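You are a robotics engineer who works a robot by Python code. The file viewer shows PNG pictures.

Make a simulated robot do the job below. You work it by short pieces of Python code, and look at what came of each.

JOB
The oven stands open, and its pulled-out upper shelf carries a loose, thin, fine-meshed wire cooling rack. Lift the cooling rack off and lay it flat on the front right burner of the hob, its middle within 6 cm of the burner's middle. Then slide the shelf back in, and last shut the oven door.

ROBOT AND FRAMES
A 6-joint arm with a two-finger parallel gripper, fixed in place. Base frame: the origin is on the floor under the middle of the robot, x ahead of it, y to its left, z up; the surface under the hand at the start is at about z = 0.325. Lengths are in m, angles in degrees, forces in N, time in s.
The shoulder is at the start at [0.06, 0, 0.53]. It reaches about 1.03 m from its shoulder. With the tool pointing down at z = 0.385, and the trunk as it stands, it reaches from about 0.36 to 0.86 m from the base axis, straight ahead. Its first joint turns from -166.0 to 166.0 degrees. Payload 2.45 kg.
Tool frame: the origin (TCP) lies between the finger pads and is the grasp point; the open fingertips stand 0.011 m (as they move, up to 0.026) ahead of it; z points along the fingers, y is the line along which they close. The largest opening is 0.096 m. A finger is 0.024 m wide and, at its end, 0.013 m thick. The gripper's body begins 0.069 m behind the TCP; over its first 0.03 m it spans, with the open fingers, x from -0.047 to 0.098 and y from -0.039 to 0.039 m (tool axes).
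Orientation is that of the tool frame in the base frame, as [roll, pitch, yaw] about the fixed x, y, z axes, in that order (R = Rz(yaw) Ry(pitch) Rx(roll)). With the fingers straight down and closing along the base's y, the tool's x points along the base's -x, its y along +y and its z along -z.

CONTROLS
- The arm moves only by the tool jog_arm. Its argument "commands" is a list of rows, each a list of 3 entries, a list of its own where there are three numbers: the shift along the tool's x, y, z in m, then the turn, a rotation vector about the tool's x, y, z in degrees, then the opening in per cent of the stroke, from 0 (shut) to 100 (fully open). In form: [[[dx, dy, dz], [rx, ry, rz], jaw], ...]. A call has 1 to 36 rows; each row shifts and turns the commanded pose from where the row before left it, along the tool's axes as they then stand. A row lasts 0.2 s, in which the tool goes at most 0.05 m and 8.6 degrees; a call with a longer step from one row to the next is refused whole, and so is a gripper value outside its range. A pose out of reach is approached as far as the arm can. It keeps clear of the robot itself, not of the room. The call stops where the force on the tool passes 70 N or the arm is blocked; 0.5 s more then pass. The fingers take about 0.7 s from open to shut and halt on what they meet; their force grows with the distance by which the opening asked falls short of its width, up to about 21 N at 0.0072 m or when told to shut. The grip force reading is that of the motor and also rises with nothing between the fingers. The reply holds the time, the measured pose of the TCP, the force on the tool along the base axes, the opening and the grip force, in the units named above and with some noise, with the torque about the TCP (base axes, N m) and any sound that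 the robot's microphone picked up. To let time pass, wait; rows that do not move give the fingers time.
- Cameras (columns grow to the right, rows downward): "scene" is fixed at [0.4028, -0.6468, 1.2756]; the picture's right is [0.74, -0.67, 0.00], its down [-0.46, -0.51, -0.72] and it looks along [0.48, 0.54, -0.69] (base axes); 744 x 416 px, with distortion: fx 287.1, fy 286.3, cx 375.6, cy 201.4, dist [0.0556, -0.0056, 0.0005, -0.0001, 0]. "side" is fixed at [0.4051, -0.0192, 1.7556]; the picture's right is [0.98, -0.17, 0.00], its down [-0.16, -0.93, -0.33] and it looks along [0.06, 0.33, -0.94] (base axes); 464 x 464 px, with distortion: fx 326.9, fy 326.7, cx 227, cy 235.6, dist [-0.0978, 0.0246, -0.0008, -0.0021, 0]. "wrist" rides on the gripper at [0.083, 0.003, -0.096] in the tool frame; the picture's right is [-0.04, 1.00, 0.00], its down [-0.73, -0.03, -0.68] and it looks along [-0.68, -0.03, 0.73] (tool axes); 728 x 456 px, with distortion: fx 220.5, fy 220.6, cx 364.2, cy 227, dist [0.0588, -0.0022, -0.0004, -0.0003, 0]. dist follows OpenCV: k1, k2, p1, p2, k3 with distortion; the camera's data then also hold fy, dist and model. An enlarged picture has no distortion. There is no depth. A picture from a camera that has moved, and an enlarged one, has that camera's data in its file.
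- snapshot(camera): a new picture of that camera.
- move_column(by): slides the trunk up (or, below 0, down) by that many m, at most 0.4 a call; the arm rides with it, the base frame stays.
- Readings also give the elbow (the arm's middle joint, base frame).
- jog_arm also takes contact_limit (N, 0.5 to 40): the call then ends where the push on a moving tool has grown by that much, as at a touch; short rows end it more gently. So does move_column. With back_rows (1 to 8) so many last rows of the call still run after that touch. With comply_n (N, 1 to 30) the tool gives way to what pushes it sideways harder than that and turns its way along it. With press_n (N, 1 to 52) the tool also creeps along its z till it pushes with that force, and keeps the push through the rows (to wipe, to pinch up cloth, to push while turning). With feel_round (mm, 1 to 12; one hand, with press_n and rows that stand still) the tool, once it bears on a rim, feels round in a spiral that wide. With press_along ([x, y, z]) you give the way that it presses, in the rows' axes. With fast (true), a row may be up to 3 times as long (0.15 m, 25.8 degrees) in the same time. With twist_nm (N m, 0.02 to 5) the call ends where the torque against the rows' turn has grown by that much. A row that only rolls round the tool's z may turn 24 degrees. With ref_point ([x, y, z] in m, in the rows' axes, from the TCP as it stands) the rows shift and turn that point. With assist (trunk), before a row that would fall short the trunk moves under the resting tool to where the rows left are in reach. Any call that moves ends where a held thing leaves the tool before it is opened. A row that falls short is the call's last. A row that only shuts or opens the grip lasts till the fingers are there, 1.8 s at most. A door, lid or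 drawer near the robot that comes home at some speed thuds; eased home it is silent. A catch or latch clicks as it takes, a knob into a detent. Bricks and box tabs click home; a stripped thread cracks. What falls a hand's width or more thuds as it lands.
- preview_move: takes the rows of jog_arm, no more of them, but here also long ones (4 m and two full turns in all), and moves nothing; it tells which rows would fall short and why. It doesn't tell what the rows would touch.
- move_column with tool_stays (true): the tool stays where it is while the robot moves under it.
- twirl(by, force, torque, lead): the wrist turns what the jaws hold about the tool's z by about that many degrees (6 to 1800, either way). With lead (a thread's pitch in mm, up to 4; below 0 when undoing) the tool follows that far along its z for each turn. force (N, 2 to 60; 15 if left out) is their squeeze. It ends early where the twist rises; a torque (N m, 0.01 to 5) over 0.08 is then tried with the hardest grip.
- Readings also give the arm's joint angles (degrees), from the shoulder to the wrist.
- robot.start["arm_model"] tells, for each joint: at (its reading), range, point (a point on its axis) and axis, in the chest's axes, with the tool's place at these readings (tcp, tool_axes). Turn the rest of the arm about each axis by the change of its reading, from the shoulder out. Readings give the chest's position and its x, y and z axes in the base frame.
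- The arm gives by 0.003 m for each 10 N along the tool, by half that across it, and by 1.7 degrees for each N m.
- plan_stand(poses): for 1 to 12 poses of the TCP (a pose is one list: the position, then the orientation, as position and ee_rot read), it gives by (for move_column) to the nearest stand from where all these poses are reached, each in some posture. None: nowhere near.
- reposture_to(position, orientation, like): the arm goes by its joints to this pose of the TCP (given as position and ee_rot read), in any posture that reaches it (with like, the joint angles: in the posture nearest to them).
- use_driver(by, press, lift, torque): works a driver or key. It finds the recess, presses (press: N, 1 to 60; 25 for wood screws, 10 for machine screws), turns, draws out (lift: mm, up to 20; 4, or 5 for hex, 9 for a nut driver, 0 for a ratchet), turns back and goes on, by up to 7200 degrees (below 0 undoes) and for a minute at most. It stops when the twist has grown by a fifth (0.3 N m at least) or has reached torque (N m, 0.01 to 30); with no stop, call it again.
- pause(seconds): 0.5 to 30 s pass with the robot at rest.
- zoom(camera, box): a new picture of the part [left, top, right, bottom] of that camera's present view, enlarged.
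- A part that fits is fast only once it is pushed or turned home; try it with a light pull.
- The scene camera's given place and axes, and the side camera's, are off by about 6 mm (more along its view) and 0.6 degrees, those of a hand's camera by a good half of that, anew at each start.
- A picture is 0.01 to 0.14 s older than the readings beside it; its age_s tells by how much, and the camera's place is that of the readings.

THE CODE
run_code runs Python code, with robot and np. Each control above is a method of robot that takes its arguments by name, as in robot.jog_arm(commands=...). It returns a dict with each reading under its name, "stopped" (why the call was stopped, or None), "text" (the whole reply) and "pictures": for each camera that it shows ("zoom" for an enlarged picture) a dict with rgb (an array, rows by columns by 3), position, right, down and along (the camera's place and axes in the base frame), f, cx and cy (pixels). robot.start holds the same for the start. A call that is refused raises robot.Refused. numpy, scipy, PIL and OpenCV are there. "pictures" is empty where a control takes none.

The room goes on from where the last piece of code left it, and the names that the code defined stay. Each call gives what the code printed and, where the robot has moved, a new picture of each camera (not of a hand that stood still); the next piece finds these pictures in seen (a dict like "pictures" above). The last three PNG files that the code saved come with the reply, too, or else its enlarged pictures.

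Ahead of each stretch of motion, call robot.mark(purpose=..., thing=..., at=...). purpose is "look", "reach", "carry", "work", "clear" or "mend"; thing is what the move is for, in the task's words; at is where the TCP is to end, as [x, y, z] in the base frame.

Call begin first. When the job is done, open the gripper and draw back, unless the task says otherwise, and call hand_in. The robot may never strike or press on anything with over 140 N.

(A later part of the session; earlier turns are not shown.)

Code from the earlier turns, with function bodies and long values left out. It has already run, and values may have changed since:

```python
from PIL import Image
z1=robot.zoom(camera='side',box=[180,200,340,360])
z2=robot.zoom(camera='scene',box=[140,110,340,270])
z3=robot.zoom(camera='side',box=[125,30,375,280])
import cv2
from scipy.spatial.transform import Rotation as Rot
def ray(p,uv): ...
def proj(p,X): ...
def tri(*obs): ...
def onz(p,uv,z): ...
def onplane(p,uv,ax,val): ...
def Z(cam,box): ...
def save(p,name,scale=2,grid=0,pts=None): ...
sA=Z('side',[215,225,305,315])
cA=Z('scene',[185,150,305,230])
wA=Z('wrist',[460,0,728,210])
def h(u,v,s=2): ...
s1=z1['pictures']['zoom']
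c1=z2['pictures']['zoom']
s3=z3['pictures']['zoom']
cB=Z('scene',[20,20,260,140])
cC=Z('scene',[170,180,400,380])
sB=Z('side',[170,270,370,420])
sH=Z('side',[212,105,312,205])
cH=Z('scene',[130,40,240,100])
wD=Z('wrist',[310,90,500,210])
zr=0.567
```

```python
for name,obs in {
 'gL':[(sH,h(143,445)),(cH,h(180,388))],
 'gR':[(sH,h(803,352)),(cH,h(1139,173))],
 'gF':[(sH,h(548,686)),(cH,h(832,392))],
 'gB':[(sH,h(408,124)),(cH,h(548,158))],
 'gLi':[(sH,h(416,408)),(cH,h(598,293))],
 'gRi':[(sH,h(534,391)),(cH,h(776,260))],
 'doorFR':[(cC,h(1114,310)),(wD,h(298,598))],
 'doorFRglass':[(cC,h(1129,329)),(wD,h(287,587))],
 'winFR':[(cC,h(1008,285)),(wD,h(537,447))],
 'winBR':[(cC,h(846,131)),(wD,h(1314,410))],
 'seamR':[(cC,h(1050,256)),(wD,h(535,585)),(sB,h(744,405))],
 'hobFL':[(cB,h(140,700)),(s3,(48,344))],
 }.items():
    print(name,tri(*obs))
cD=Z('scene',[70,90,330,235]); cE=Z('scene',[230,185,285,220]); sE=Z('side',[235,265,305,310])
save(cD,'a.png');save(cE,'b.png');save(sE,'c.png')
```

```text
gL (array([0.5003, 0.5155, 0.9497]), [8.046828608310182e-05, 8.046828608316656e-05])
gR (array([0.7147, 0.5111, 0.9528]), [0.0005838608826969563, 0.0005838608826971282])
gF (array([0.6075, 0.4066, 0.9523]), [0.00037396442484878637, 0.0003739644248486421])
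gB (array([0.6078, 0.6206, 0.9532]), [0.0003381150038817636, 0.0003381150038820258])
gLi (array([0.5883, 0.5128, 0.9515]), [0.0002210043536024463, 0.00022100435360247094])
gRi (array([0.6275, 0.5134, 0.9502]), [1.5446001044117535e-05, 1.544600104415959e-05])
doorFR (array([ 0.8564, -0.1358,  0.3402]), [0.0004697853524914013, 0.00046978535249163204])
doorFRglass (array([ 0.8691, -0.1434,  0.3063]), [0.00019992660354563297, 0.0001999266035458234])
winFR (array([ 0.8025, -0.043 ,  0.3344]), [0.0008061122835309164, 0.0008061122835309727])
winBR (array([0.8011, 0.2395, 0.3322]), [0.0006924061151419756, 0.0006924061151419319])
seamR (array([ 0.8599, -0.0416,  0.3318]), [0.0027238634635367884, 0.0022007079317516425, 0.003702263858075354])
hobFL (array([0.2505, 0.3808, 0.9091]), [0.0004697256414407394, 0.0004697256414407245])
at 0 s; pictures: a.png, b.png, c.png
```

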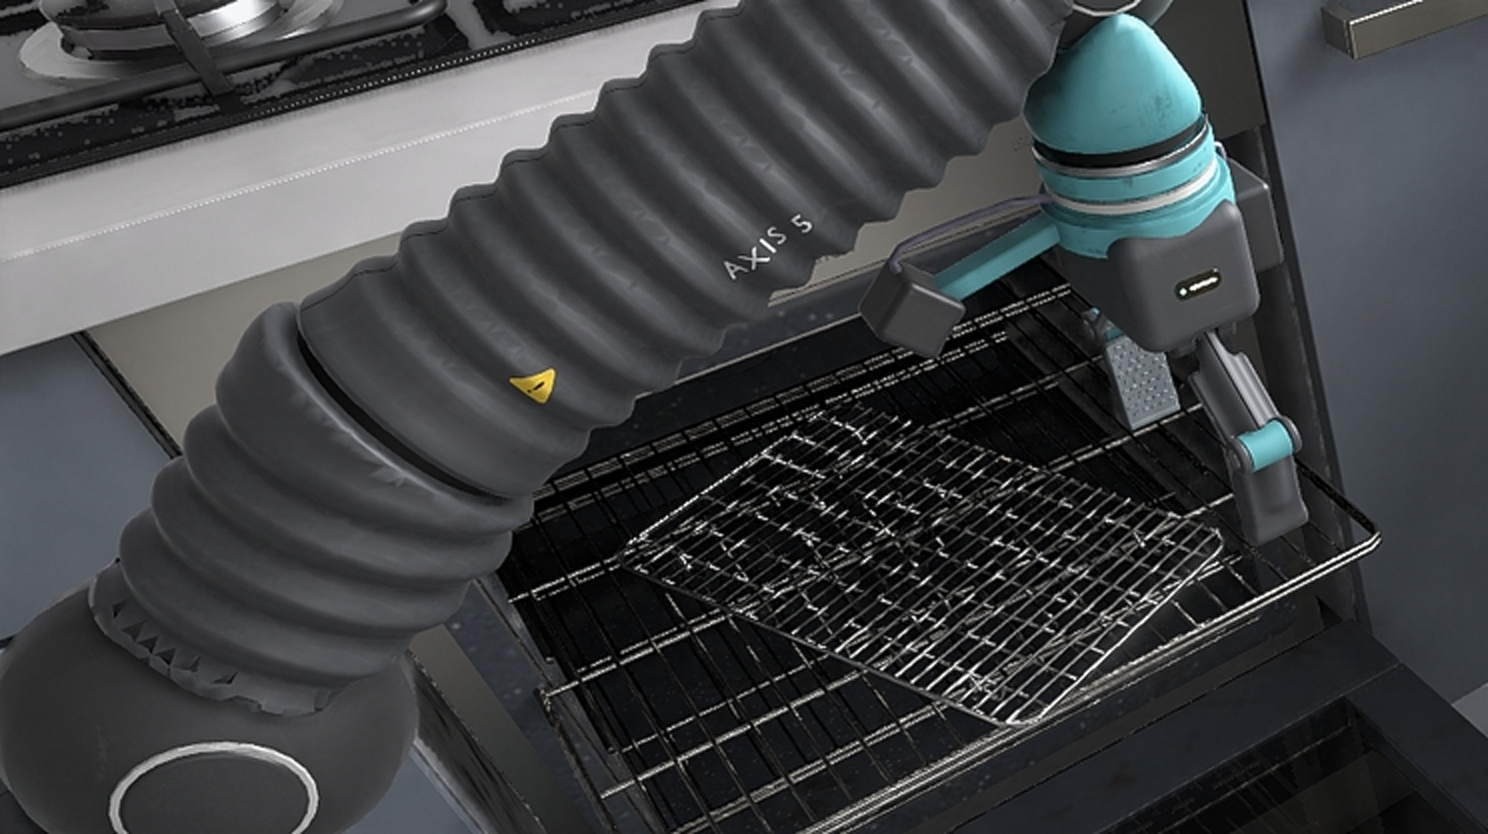

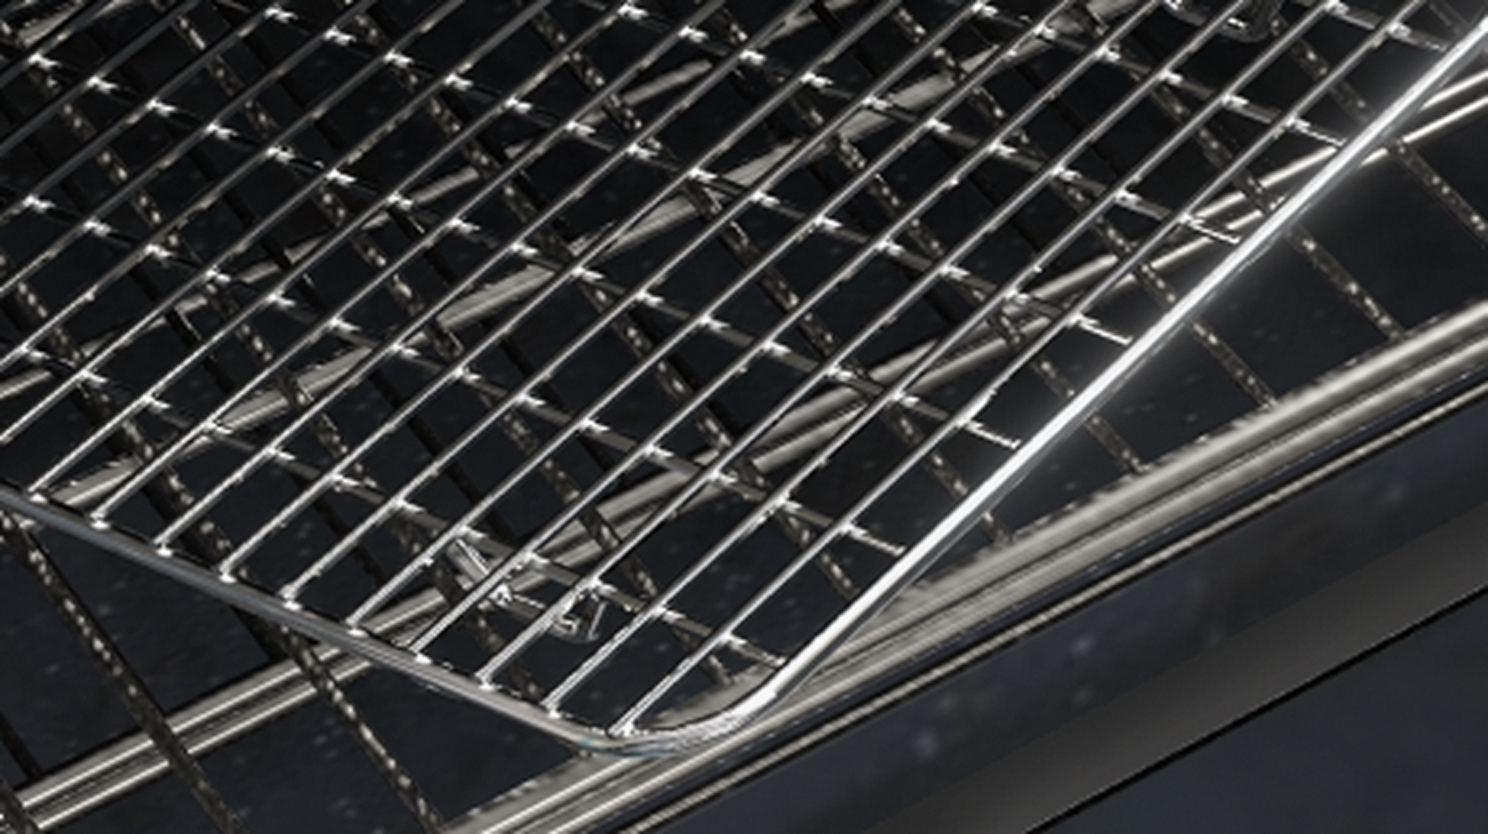

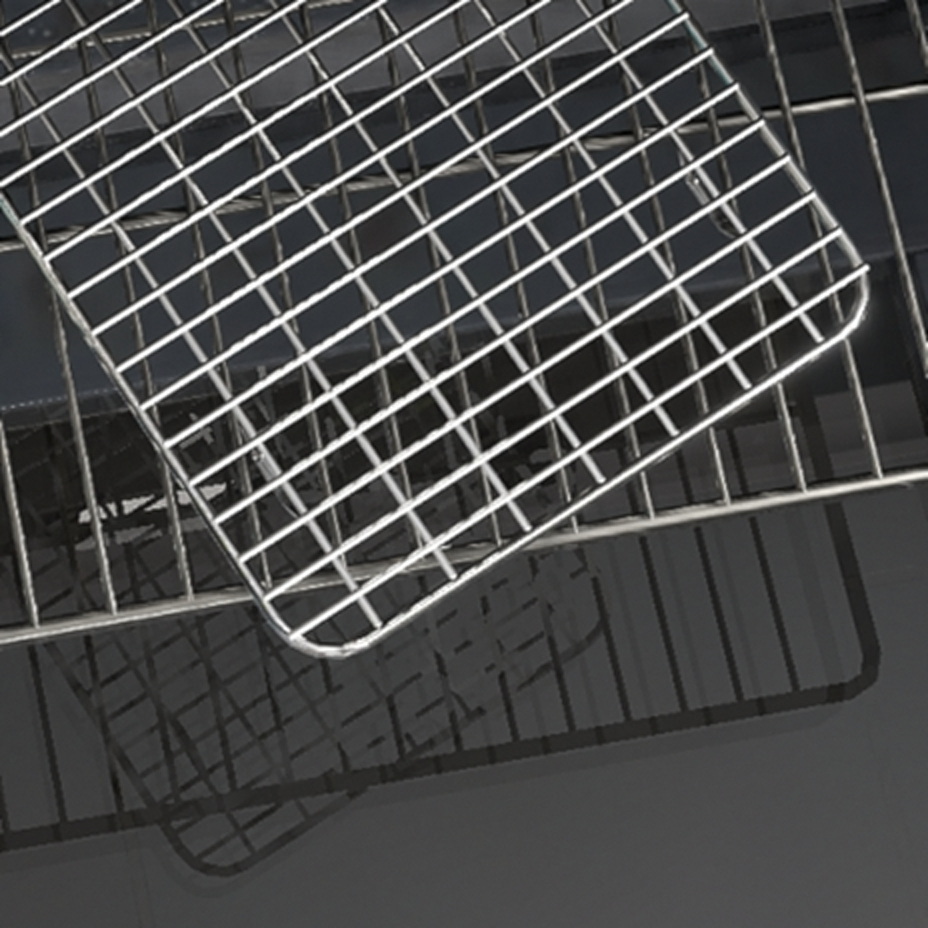

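```python
from scipy.optimize import least_squares
from scipy.spatial.transform import Slerp
AM=robot.start['arm_model']
act=[0,1,3,4,5,6]
def fk(q,chest=(0.0006,-0.0003,0.53),full=False):
    R=np.eye(3);t=np.zeros(3);pts=[]
    for i in range(7):
        p=np.array(AM['point'][i]);a=np.array(AM['axis'][i])
        pts.append(R@p+t+chest)
        if np.linalg.norm(a)<.5: continue
        Ri=Rot.from_rotvec(a/np.linalg.norm(a)*np.radians(q[i]-AM['at'][i])).as_matrix()
        t=t+R@(p-Ri@p);R=R@Ri
    P=R@np.array(AM['tcp'])+t+chest; Rt=R@np.array(AM['tool_axes']).T
    return (P,Rt,pts) if full else (P,Rt)
def ik(P,Rt,q0,chest=(0.0006,-0.0003,0.53)):
    def res(x):
        q=np.zeros(7);q[act]=x;p,r=fk(q,chest)
        return np.r_[p-P,0.2*Rot.from_matrix(r@Rt.T).as_rotvec()]
    s=least_squares(res,np.array(q0,float)[act]);q=np.zeros(7);q[act]=s.x
    return q,np.linalg.norm(s.fun)
def Rof(r): return Rot.from_euler('xyz',r['ee_rot'],degrees=True).as_matrix()
def Rtool(az,down=0,roll=0):
    # z at azimuth az, pitched down; y up (roll 0), x to the left
    a=np.radians(az);d=np.radians(down)
    z=np.array([np.cos(a)*np.cos(d),np.sin(a)*np.cos(d),-np.sin(d)])
    x=np.array([-np.sin(a),np.cos(a),0]);y=np.cross(z,x)
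    return np.c_[x,y,z]@Rot.from_euler('z',roll,degrees=True).as_matrix()
q0=np.array(robot.start['joint angles'])
print(fk(q0))
p0=np.array(robot.start['position']);R0=Rof(robot.start)
for az in (90,80,100):
  p1=np.array([0.573,0.07,0.566]);R1=Rtool(az)
  sl=Slerp([0,1],Rot.from_matrix([R0,R1]));q=q0
  for s in np.linspace(0,1,6):
    q,e=ik(p0+(p1-p0)*s,sl(s).as_matrix(),q);print(az,round(s,1),q.round(1),round(e,5))
print('shelf bar side',[onz(sE,h(*uv),0.546) for uv in ((5,636),(300,590),(700,514),(920,478))])
print('shelf bar scene',[onz(cE,h(*uv),0.546) for uv in ((520,825),(1000,570),(1480,328))])
cF=Z('scene',[262,130,322,190]); wF=Z('wrist',[400,180,560,350]); wG=Z('wrist',[170,180,330,350])
save(cF,'a.png');save(wF,'b.png');save(wG,'c.png')
```

```text
(array([ 0.6172, -0.0786,  0.8483]), array([[-1.    ,  0.    ,  0.0019],
       [-0.    ,  1.    , -0.0002],
       [-0.0019, -0.0002, -1.    ]]))
90 0.0 [  7.9  26.8   0.   40.3  -0.1 112.8  -8. ] 0.0
90 0.2 [ 12.   21.    0.   60.2  17.9 102.   -8.7] 0.0
90 0.4 [ 15.4  18.9   0.   76.4  34.6  94.6 -15.7] 0.0
90 0.6 [ 17.6  20.4   0.   90.1  50.4  91.3 -26.7] 0.0
90 0.8 [ 18.1  25.6   0.  101.   64.9  93.  -40.2] 0.0
90 1.0 [ 16.5  34.9   0.  108.   76.7  99.8 -54.1] 0.0
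80 0.0 [  7.9  26.8   0.   40.3  -0.1 112.8  -8. ] 0.0
80 0.2 [12.1 19.8  0.  62.  18.1 99.7 -7.7] 0.0
80 0.4 [ 15.8  16.7   0.   79.6  35.4  90.2 -14.5] 0.0
80 0.6 [ 18.2  17.3   0.   94.6  52.9  85.4 -26.3] 0.0
80 0.8 [ 18.9  22.1   0.  106.8  69.7  86.5 -41.2] 0.0
80 1.0 [ 17.3  31.4   0.  115.1  83.9  94.  -56.7] 0.0
100 0.0 [  7.9  26.8   0.   40.3  -0.1 112.8  -8. ] 0.0
100 0.2 [ 11.8  22.2   0.   58.4  17.6 104.3  -9.8] 0.0
100 0.4 [ 15.   21.1   0.   73.2  33.6  98.9 -16.8] 0.0
100 0.6 [ 16.8  23.4   0.   85.6  48.   97.1 -27.3] 0.0
100 0.8 [ 16.9  29.2   0.   95.1  60.5  99.5 -39.5] 0.0
100 1.0 [ 15.   38.4   0.  100.9  70.5 106.  -52.1] 0.0
shelf bar side [array([0.4654, 0.1468, 0.546 ]), array([0.5495, 0.1451, 0.546 ]), array([0.6654, 0.1464, 0.546 ]), array([0.7293, 0.1455, 0.546 ])]
shelf bar scene [array([0.5282, 0.1466, 0.546 ]), array([0.6041, 0.1483, 0.546 ]), array([0.6846, 0.1475, 0.546 ])]
at 0 s; pictures: a.png, b.png, c.png
```

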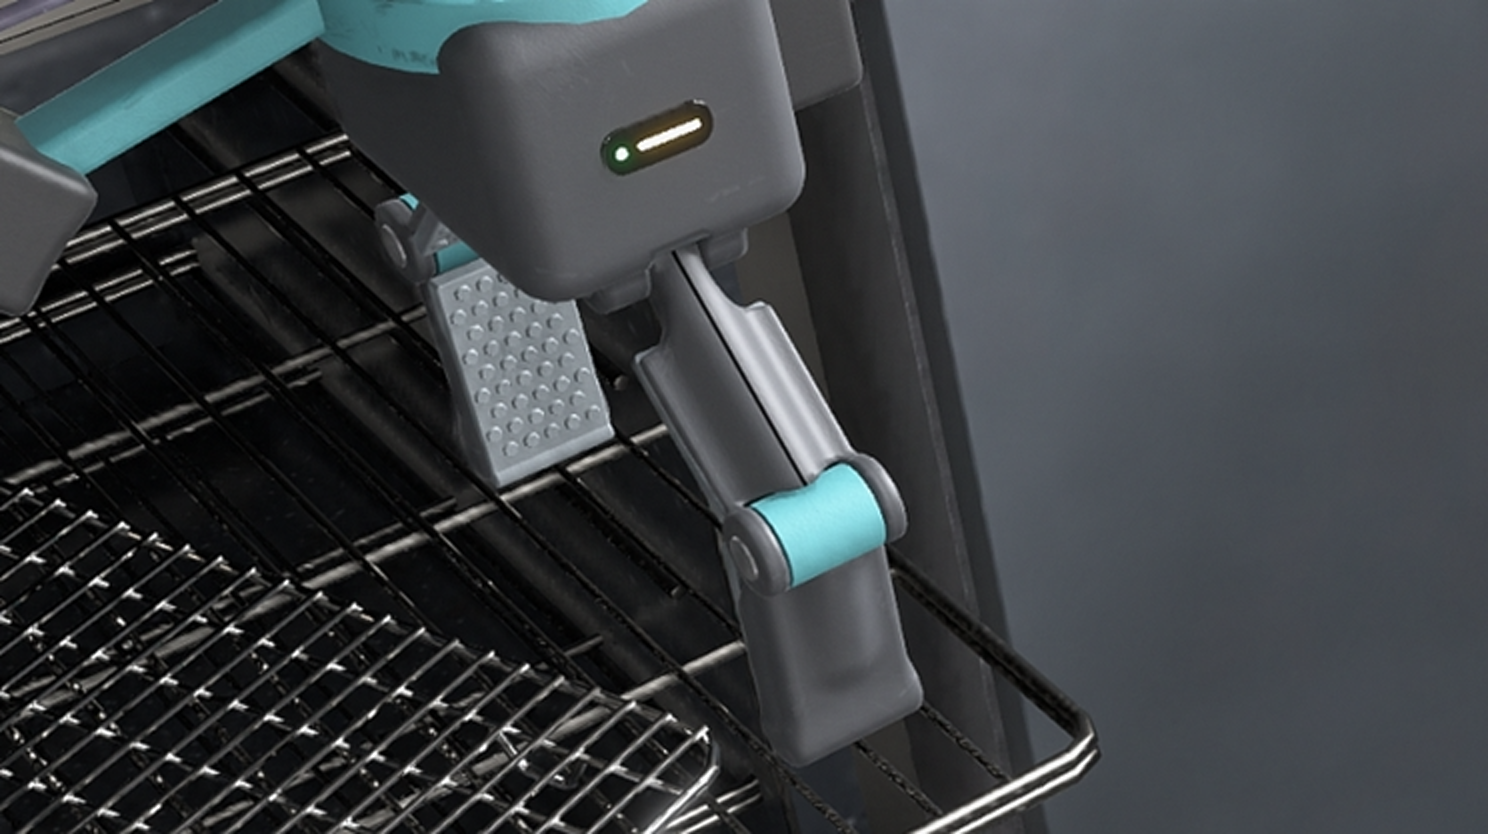

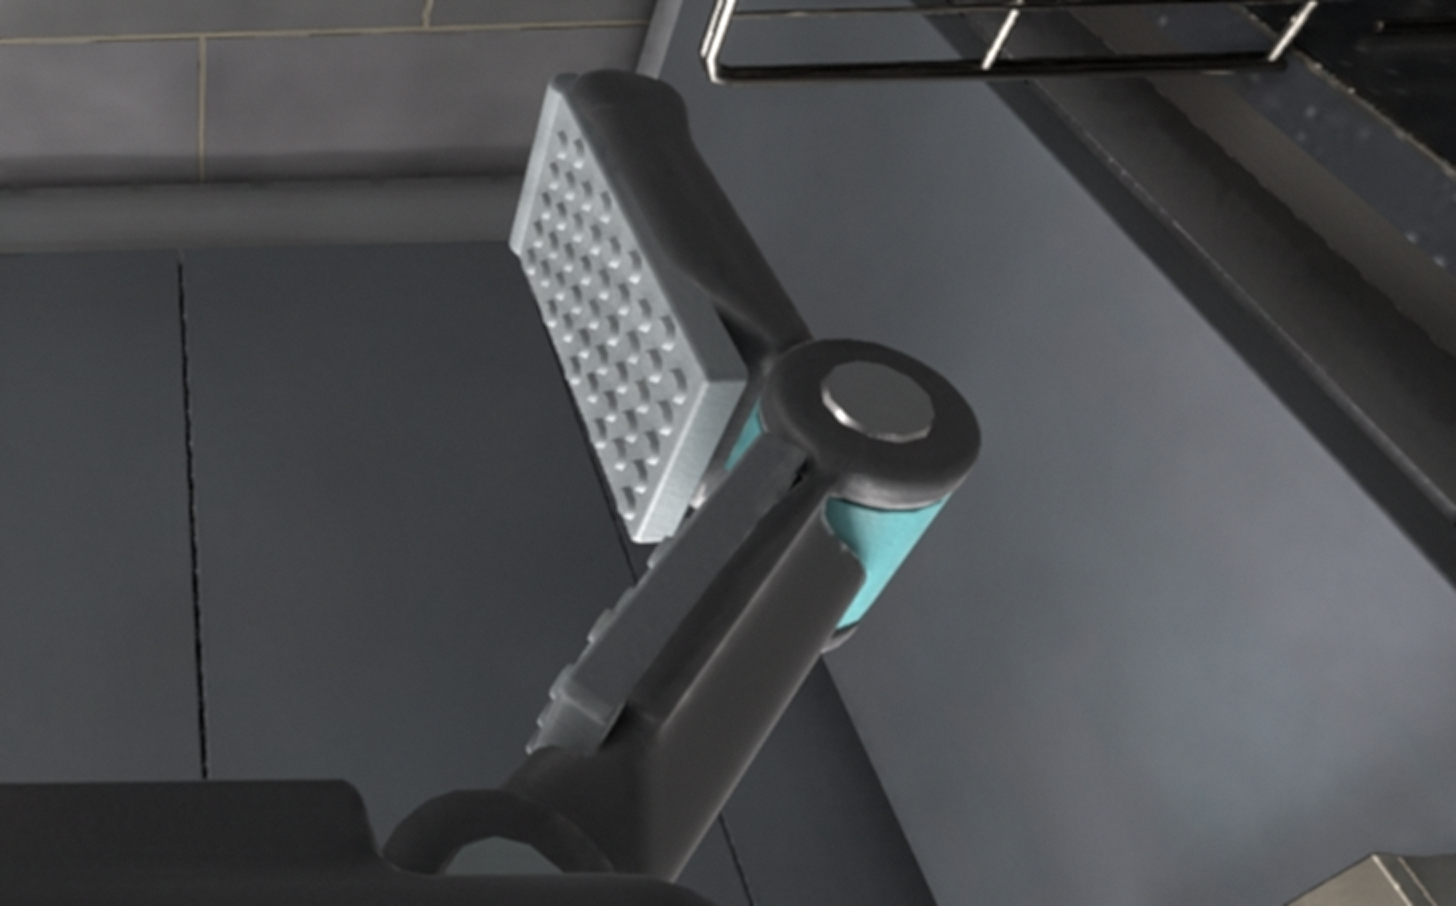

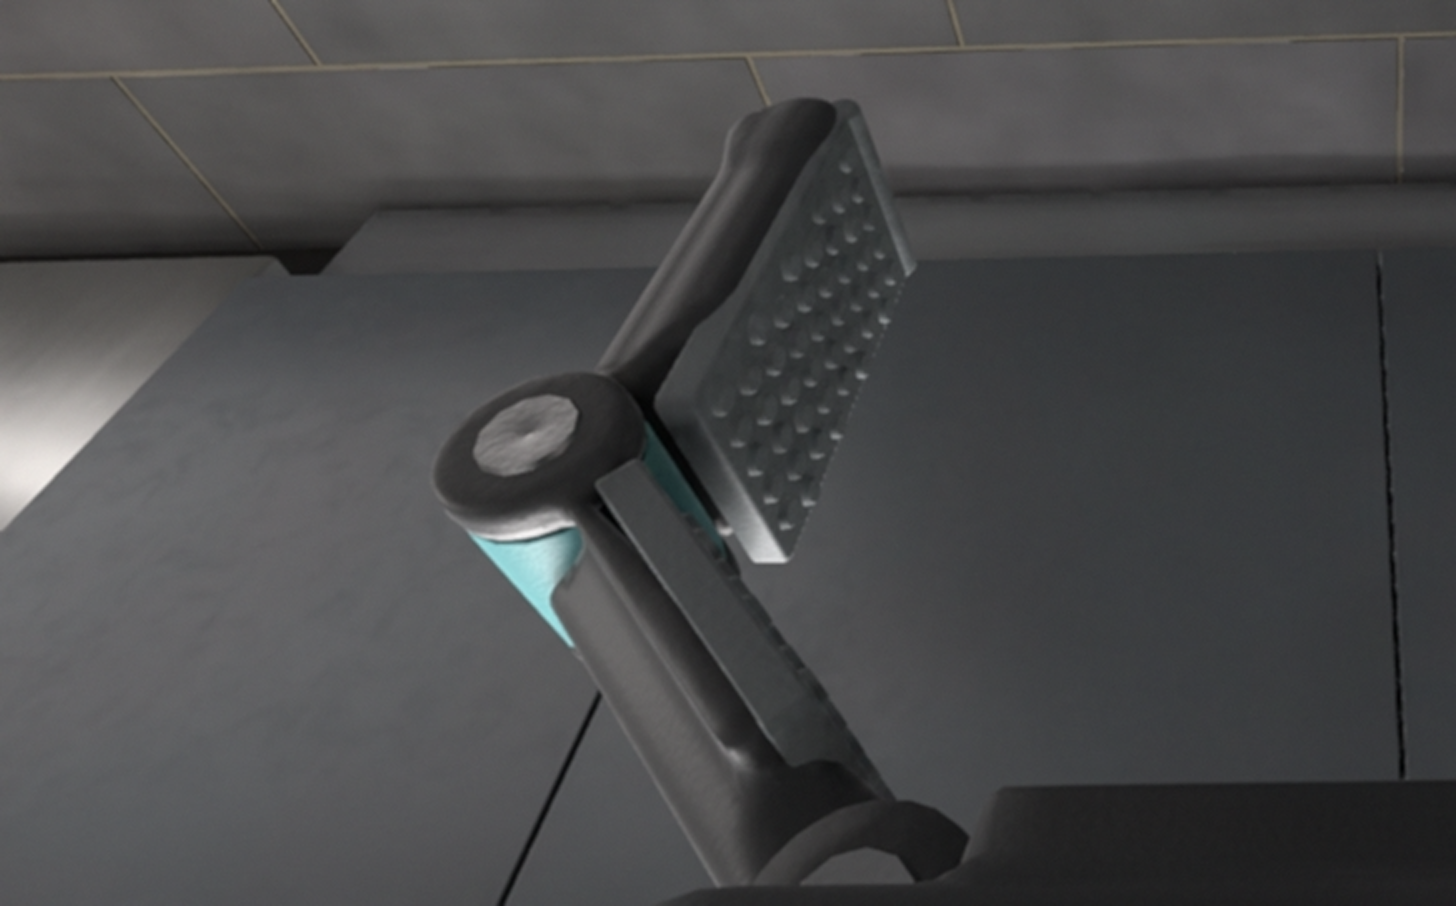

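```python
def tool_cam(p,r):
    R=Rof(r);t=np.array(r['position']);q=dict(p)
    q['position']=R.T@(p['position']-t)
    for k in('right','down','along'): q[k]=R.T@p[k]
    return q
wFt=tool_cam(wF,robot.start);wGt=tool_cam(wG,robot.start)
for n,uv in dict(tip=(553,82),base=(708,382),tipout=(682,95),out2=(808,335),knuck=(878,400),kout=(980,440)).items(): print(n,onplane(wFt,h(*uv),0,0.012))
for n,uv in dict(tip=(858,105),base=(692,420),tipout=(735,125),out2=(600,368),knuck=(527,435),kout=(433,475)).items(): print(n,onplane(wGt,h(*uv),0,0.012))
from scipy.interpolate import CubicSpline, PchipInterpolator
from scipy.spatial.transform import RotationSpline
ST=dict(r=robot.start,jaw=100.)
def cur(): return np.array(ST['r']['position']),Rof(ST['r'])
def to_rows(poses,start=None):
    p,R=start or cur();rows=[]
    for P,Rn,j in poses:
        rows.append([[float(x) for x in R.T@(np.array(P)-p)],[float(x) for x in Rot.from_matrix(R.T@Rn).as_rotvec(degrees=True)],float(np.clip(j,0,100))])
        p,R=np.array(P),Rn
    return rows
def path(wps,v=0.035,w=6.5,start=None,ramp=2):
    p,R=start or cur()
    Ps=np.array([p]+[x[0] for x in wps],float);Rs=Rot.from_matrix([R]+[x[1] for x in wps]);J=[ST['jaw']]+[x[2] for x in wps]
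    seg=[max(np.linalg.norm(Ps[i+1]-Ps[i])/v,np.degrees((Rs[i].inv()*Rs[i+1]).magnitude())/w,0.05) for i in range(len(wps))]
    T=np.r_[0,np.cumsum(seg)]
    fp=PchipInterpolator(T,Ps);sl=Slerp(T,Rs)
    n=int(np.ceil(T[-1]+ramp))
    wts=np.array([min(1,(i+1)/(ramp+1),(n-i)/(ramp+1)) for i in range(n)])
    ts=np.minimum(np.cumsum(wts)/wts.sum()*T[-1],T[-1])
    return [(fp(t),sl(t).as_matrix(),np.interp(t,T,J)) for t in ts]
def check(poses,every=3,q=None):
    q=np.array(ST['r']['joint angles']) if q is None else q
    for i,(P,R,j) in enumerate(poses):
        q,e=ik(P,R,q,ST['r']['chest position'])
        if i%every==0 or i==len(poses)-1:
            pts=fk(q,ST['r']['chest position'],True)[2]
            print(i,np.round(P,3),q.round(0),round(e,4),'elbow',pts[3].round(2),'wrist',pts[5].round(2))
    return q
def run(poses,start=None,**kw):
    r=robot.jog_arm(commands=to_rows(poses,start),**kw)
    ST['r']=r;ST['jaw']=poses[-1][2];ST['cmd']=(np.array(poses[-1][0]),poses[-1][1])
    print(r['text']);return r
Rg=Rtool(90)
pl=path([(np.array([0.578,0.075,0.571]),Rg,22)])
check(pl)
print(robot.preview_move(commands=to_rows(pl))['text'])
robot.mark(purpose='reach',thing='cooling rack',at=[0.578,0.075,0.571])
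r=run(pl)
```

```text
tip [0.012  0.0451 0.0054]
base [ 0.012   0.0463 -0.0348]
tipout [0.012  0.057  0.0024]
out2 [ 0.012   0.0558 -0.0303]
knuck [ 0.012   0.0581 -0.0371]
kout [ 0.012   0.0635 -0.041 ]
tip [ 0.012  -0.0469  0.0068]
base [ 0.012  -0.0479 -0.0353]
tipout [ 0.012  -0.0589  0.004 ]
out2 [ 0.012  -0.0579 -0.0294]
knuck [ 0.012  -0.0605 -0.0363]
kout [ 0.012 -0.066 -0.04 ]
0 [ 0.616 -0.075  0.841] [  8.  26.   0.  43.   2. 111.  -8.] 0.0 elbow [ 0.28 -0.03  0.89] wrist [ 0.62 -0.08  1.06]
3 [ 0.609 -0.045  0.788] [ 12.  21.   0.  61.  19. 102.  -9.] 0.0 elbow [ 0.24 -0.04  0.9 ] wrist [ 0.61 -0.12  1.  ]
6 [ 0.6   -0.013  0.729] [ 16.  19.   0.  78.  37.  94. -17.] 0.0 elbow [ 0.23 -0.05  0.91] wrist [ 0.6  -0.15  0.9 ]
9 [0.592 0.02  0.67 ] [ 17.  21.   0.  92.  54.  91. -29.] 0.0 elbow [ 0.24 -0.06  0.9 ] wrist [ 0.59 -0.17  0.79]
12 [0.584 0.053 0.611] [ 17.  28.   0. 103.  69.  94. -43.] 0.0 elbow [ 0.28 -0.07  0.88] wrist [ 0.58 -0.16  0.66]
15 [0.578 0.075 0.571] [ 16.  35.   0. 107.  77. 100. -53.] 0.0 elbow [ 0.32 -0.07  0.85] wrist [ 0.58 -0.15  0.57]
every row is in reach
time_s: 3.7
position: [0.5765, 0.0767, 0.5716]
ee_rot: [89.8, 0.1, 179.9]
wrist_force: [-0.1, -0.4, 0.1]
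wrist_torque: [-0.01, -0.03, -0.01]
gripper_width: 0.023
gripper_force: 0.0
joint angles: [15.7, 34.7, 0.0, 107.5, 77.7, 99.6, -53.3]
elbow: [0.3213, -0.0716, 0.8482]
joints allow a turn about the tool's z of: [220.0, -110.0]
trunk travel left (down, up): [-0.065, 0.085]
chest position: [0.0007, -0.0003, 0.5299]
chest axes: [[1.0, 0.0, -0.0001], [0.0, 1.0, 0.0], [0.0001, 0.0, 1.0]]
at 4 s; pictures: scene, wrist, side
```

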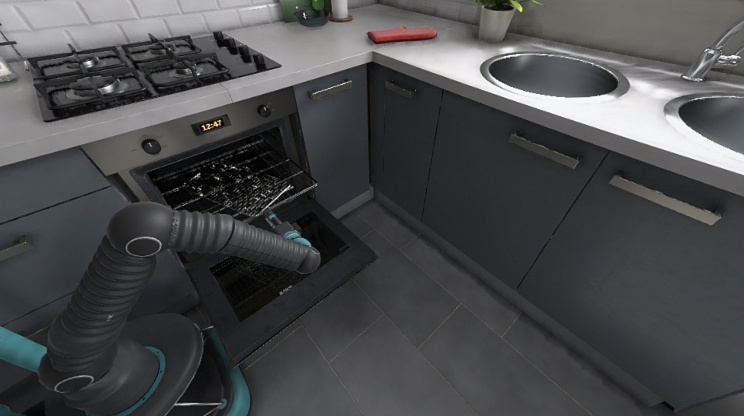

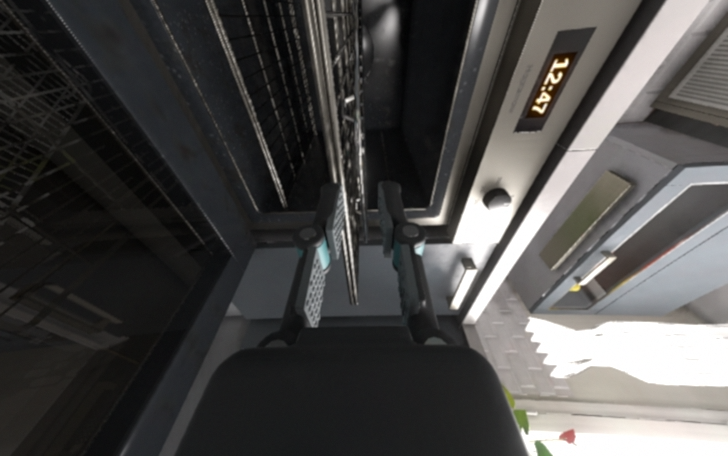

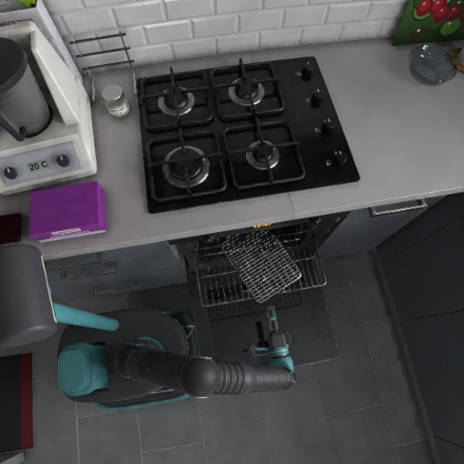

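```python
r1=ST['r'];P1=dict(seen)
def virt(p,az,f,W,H,cy=None,el=0,gamma=0.7):
    a=np.radians(az);e=np.radians(el);al=np.array([np.cos(a)*np.cos(e),np.sin(a)*np.cos(e),np.sin(e)]);rt=np.array([np.sin(a),-np.cos(a),0]);dn=np.cross(al,rt)
    q=dict(position=p[0]['position'],along=al,right=rt,down=dn,f=f,cx=W/2,cy=H/2 if cy is None else cy)
    u,v=np.meshgrid(np.arange(W),np.arange(H))
    D=al+((u-q['cx'])/f)[...,None]*rt+((v-q['cy'])/f)[...,None]*dn
    out=np.zeros((H,W,3),np.uint8)
    for pp in p:
        c=D@np.array([pp['right'],pp['down'],pp['along']]).T
        x=c[...,0]/c[...,2];y=c[...,1]/c[...,2]
        if 'dist' in pp:
            k=pp['dist'];r2=x*x+y*y;s=1+k[0]*r2+k[1]*r2*r2;x,y=x*s+2*k[2]*x*y+k[3]*(r2+2*x*x),y*s+k[2]*(r2+2*y*y)+2*k[3]*x*y
        mx=(x*pp['f']+pp['cx']).astype(np.float32);my=(y*pp.get('fy',pp['f'])+pp['cy']).astype(np.float32)
        im=cv2.remap(pp['rgb'],mx,my,cv2.INTER_CUBIC)
        m=(mx>0)&(my>0)&(mx<pp['rgb'].shape[1]-1)&(my<pp['rgb'].shape[0]-1)&(c[...,2]>0)
        out[m]=im[m]
    q['rgb']=(255*(out/255.)**gamma).astype(np.uint8);return q
ws=[seen['wrist']]+[Z('wrist',[290,y,420,y+81]) for y in (10,85,160,235)]
V1=virt(ws,55,1900,1500,700)
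save(V1,'a.png',1)
cG=Z('scene',[120,100,330,235]);save(cG,'b.png')
sG=Z('side',[230,270,320,360]);save(sG,'c.png')
print(V1['position'])
```

```text
[ 0.4933 -0.0198  0.5724]
at 4 s; pictures: a.png, b.png, c.png
```

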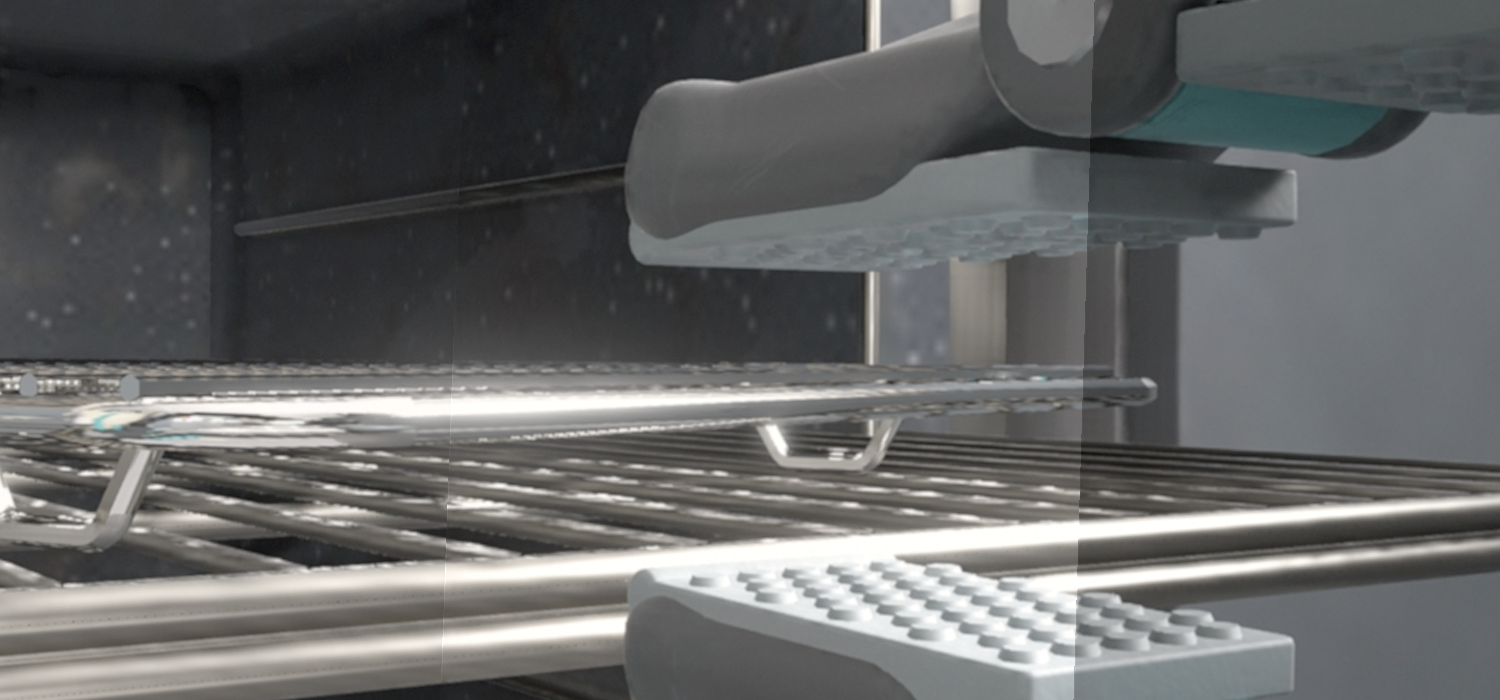

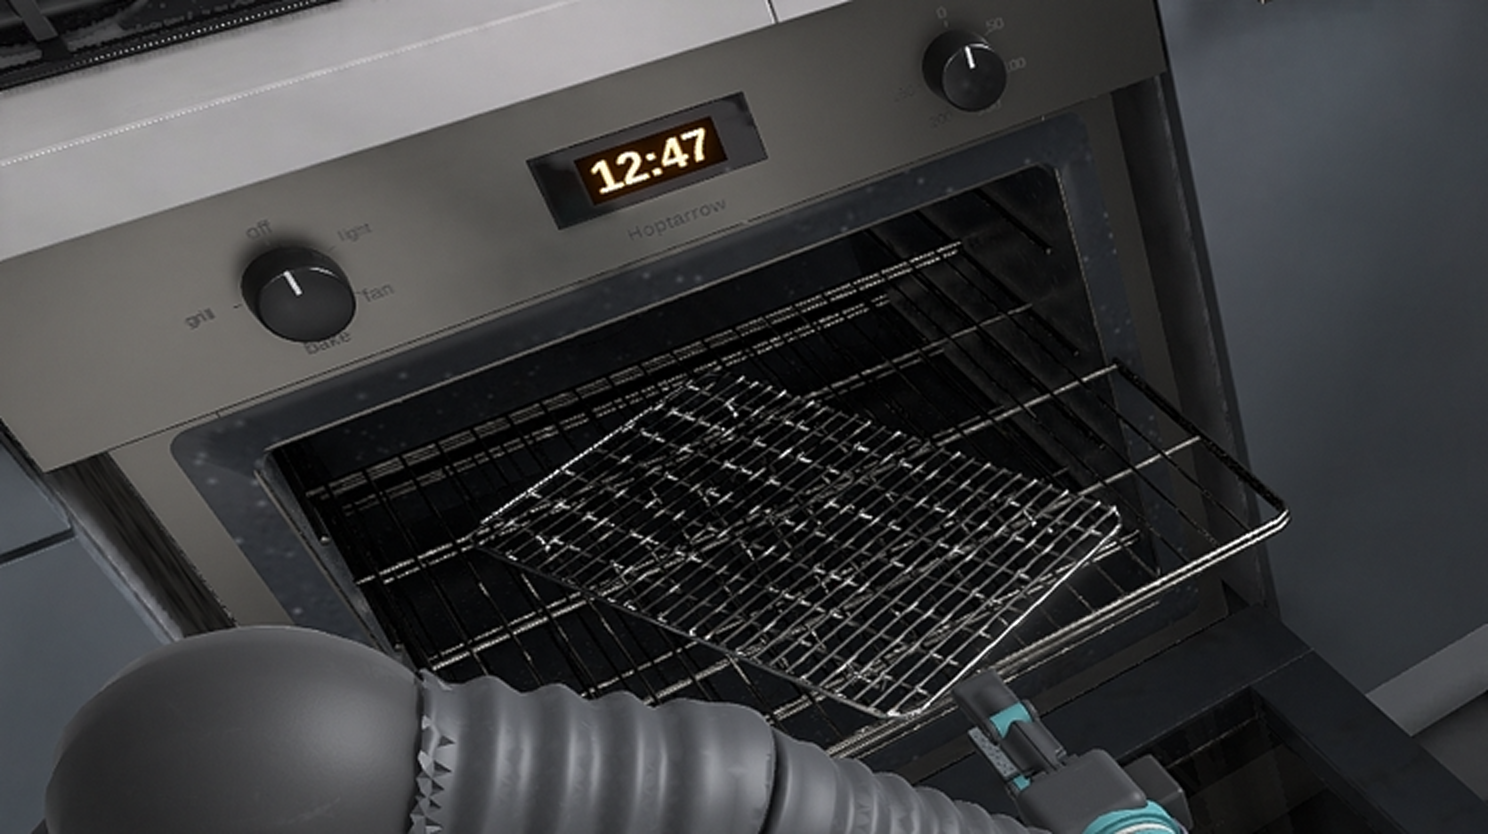

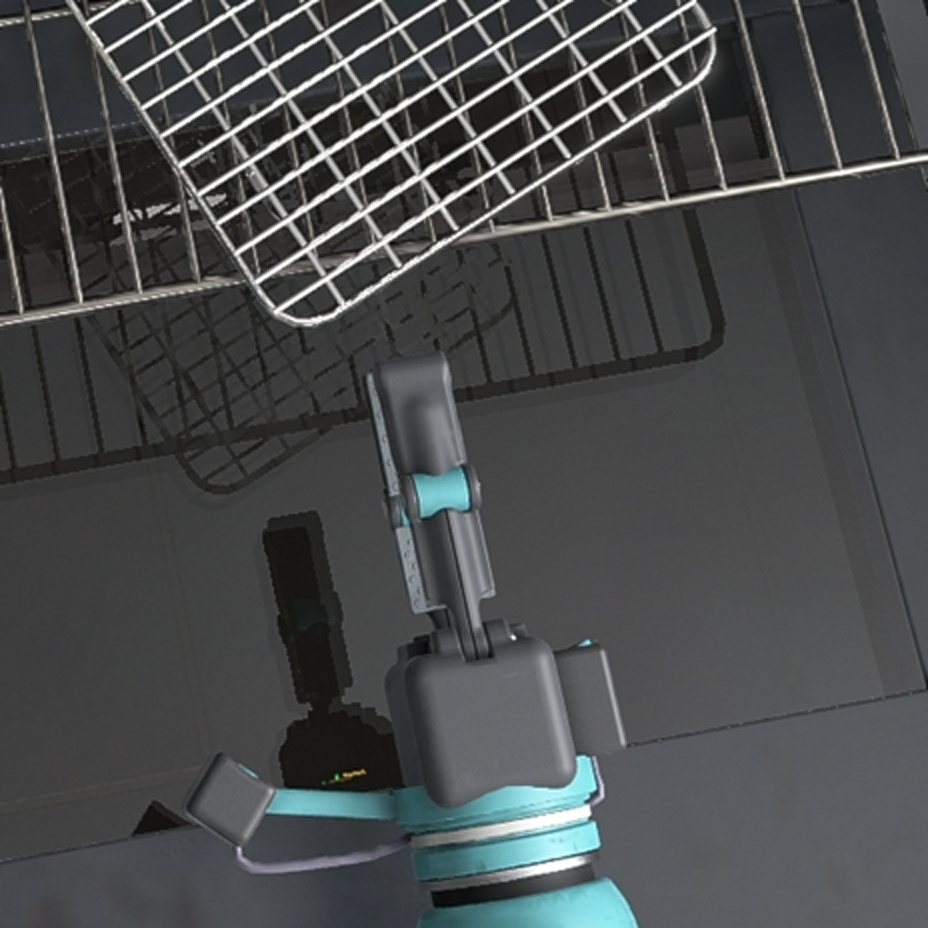

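```python
ws2=[seen['wrist']]+[Z('wrist',[290,y,420,y+81]) for y in (0,70)]
V2=virt(ws2,76,2400,1500,700,gamma=0.55)
save(V2,'a.png',1)
V3=virt([seen['wrist'],Z('wrist',[160,0,600,275])],58,700,1000,1300,gamma=0.6)
save(V3,'b.png',1)
cI=Z('scene',[190,135,270,180]);cI2=dict(cI);cI2['rgb']=(255*(cI['rgb']/255.)**.6).astype(np.uint8);save(cI2,'c.png')
for uv in ((310,495),(960,245),(1118,362),(1200,438),(1030,305)): print(onz(cG,h(*uv),0.547))
```

```text
[0.3539 0.5866 0.547 ]
[0.8029 0.5874 0.547 ]
[0.815  0.3704 0.547 ]
[0.8116 0.2567 0.547 ]
[0.8033 0.4769 0.547 ]
at 4 s; pictures: a.png, b.png, c.png
```

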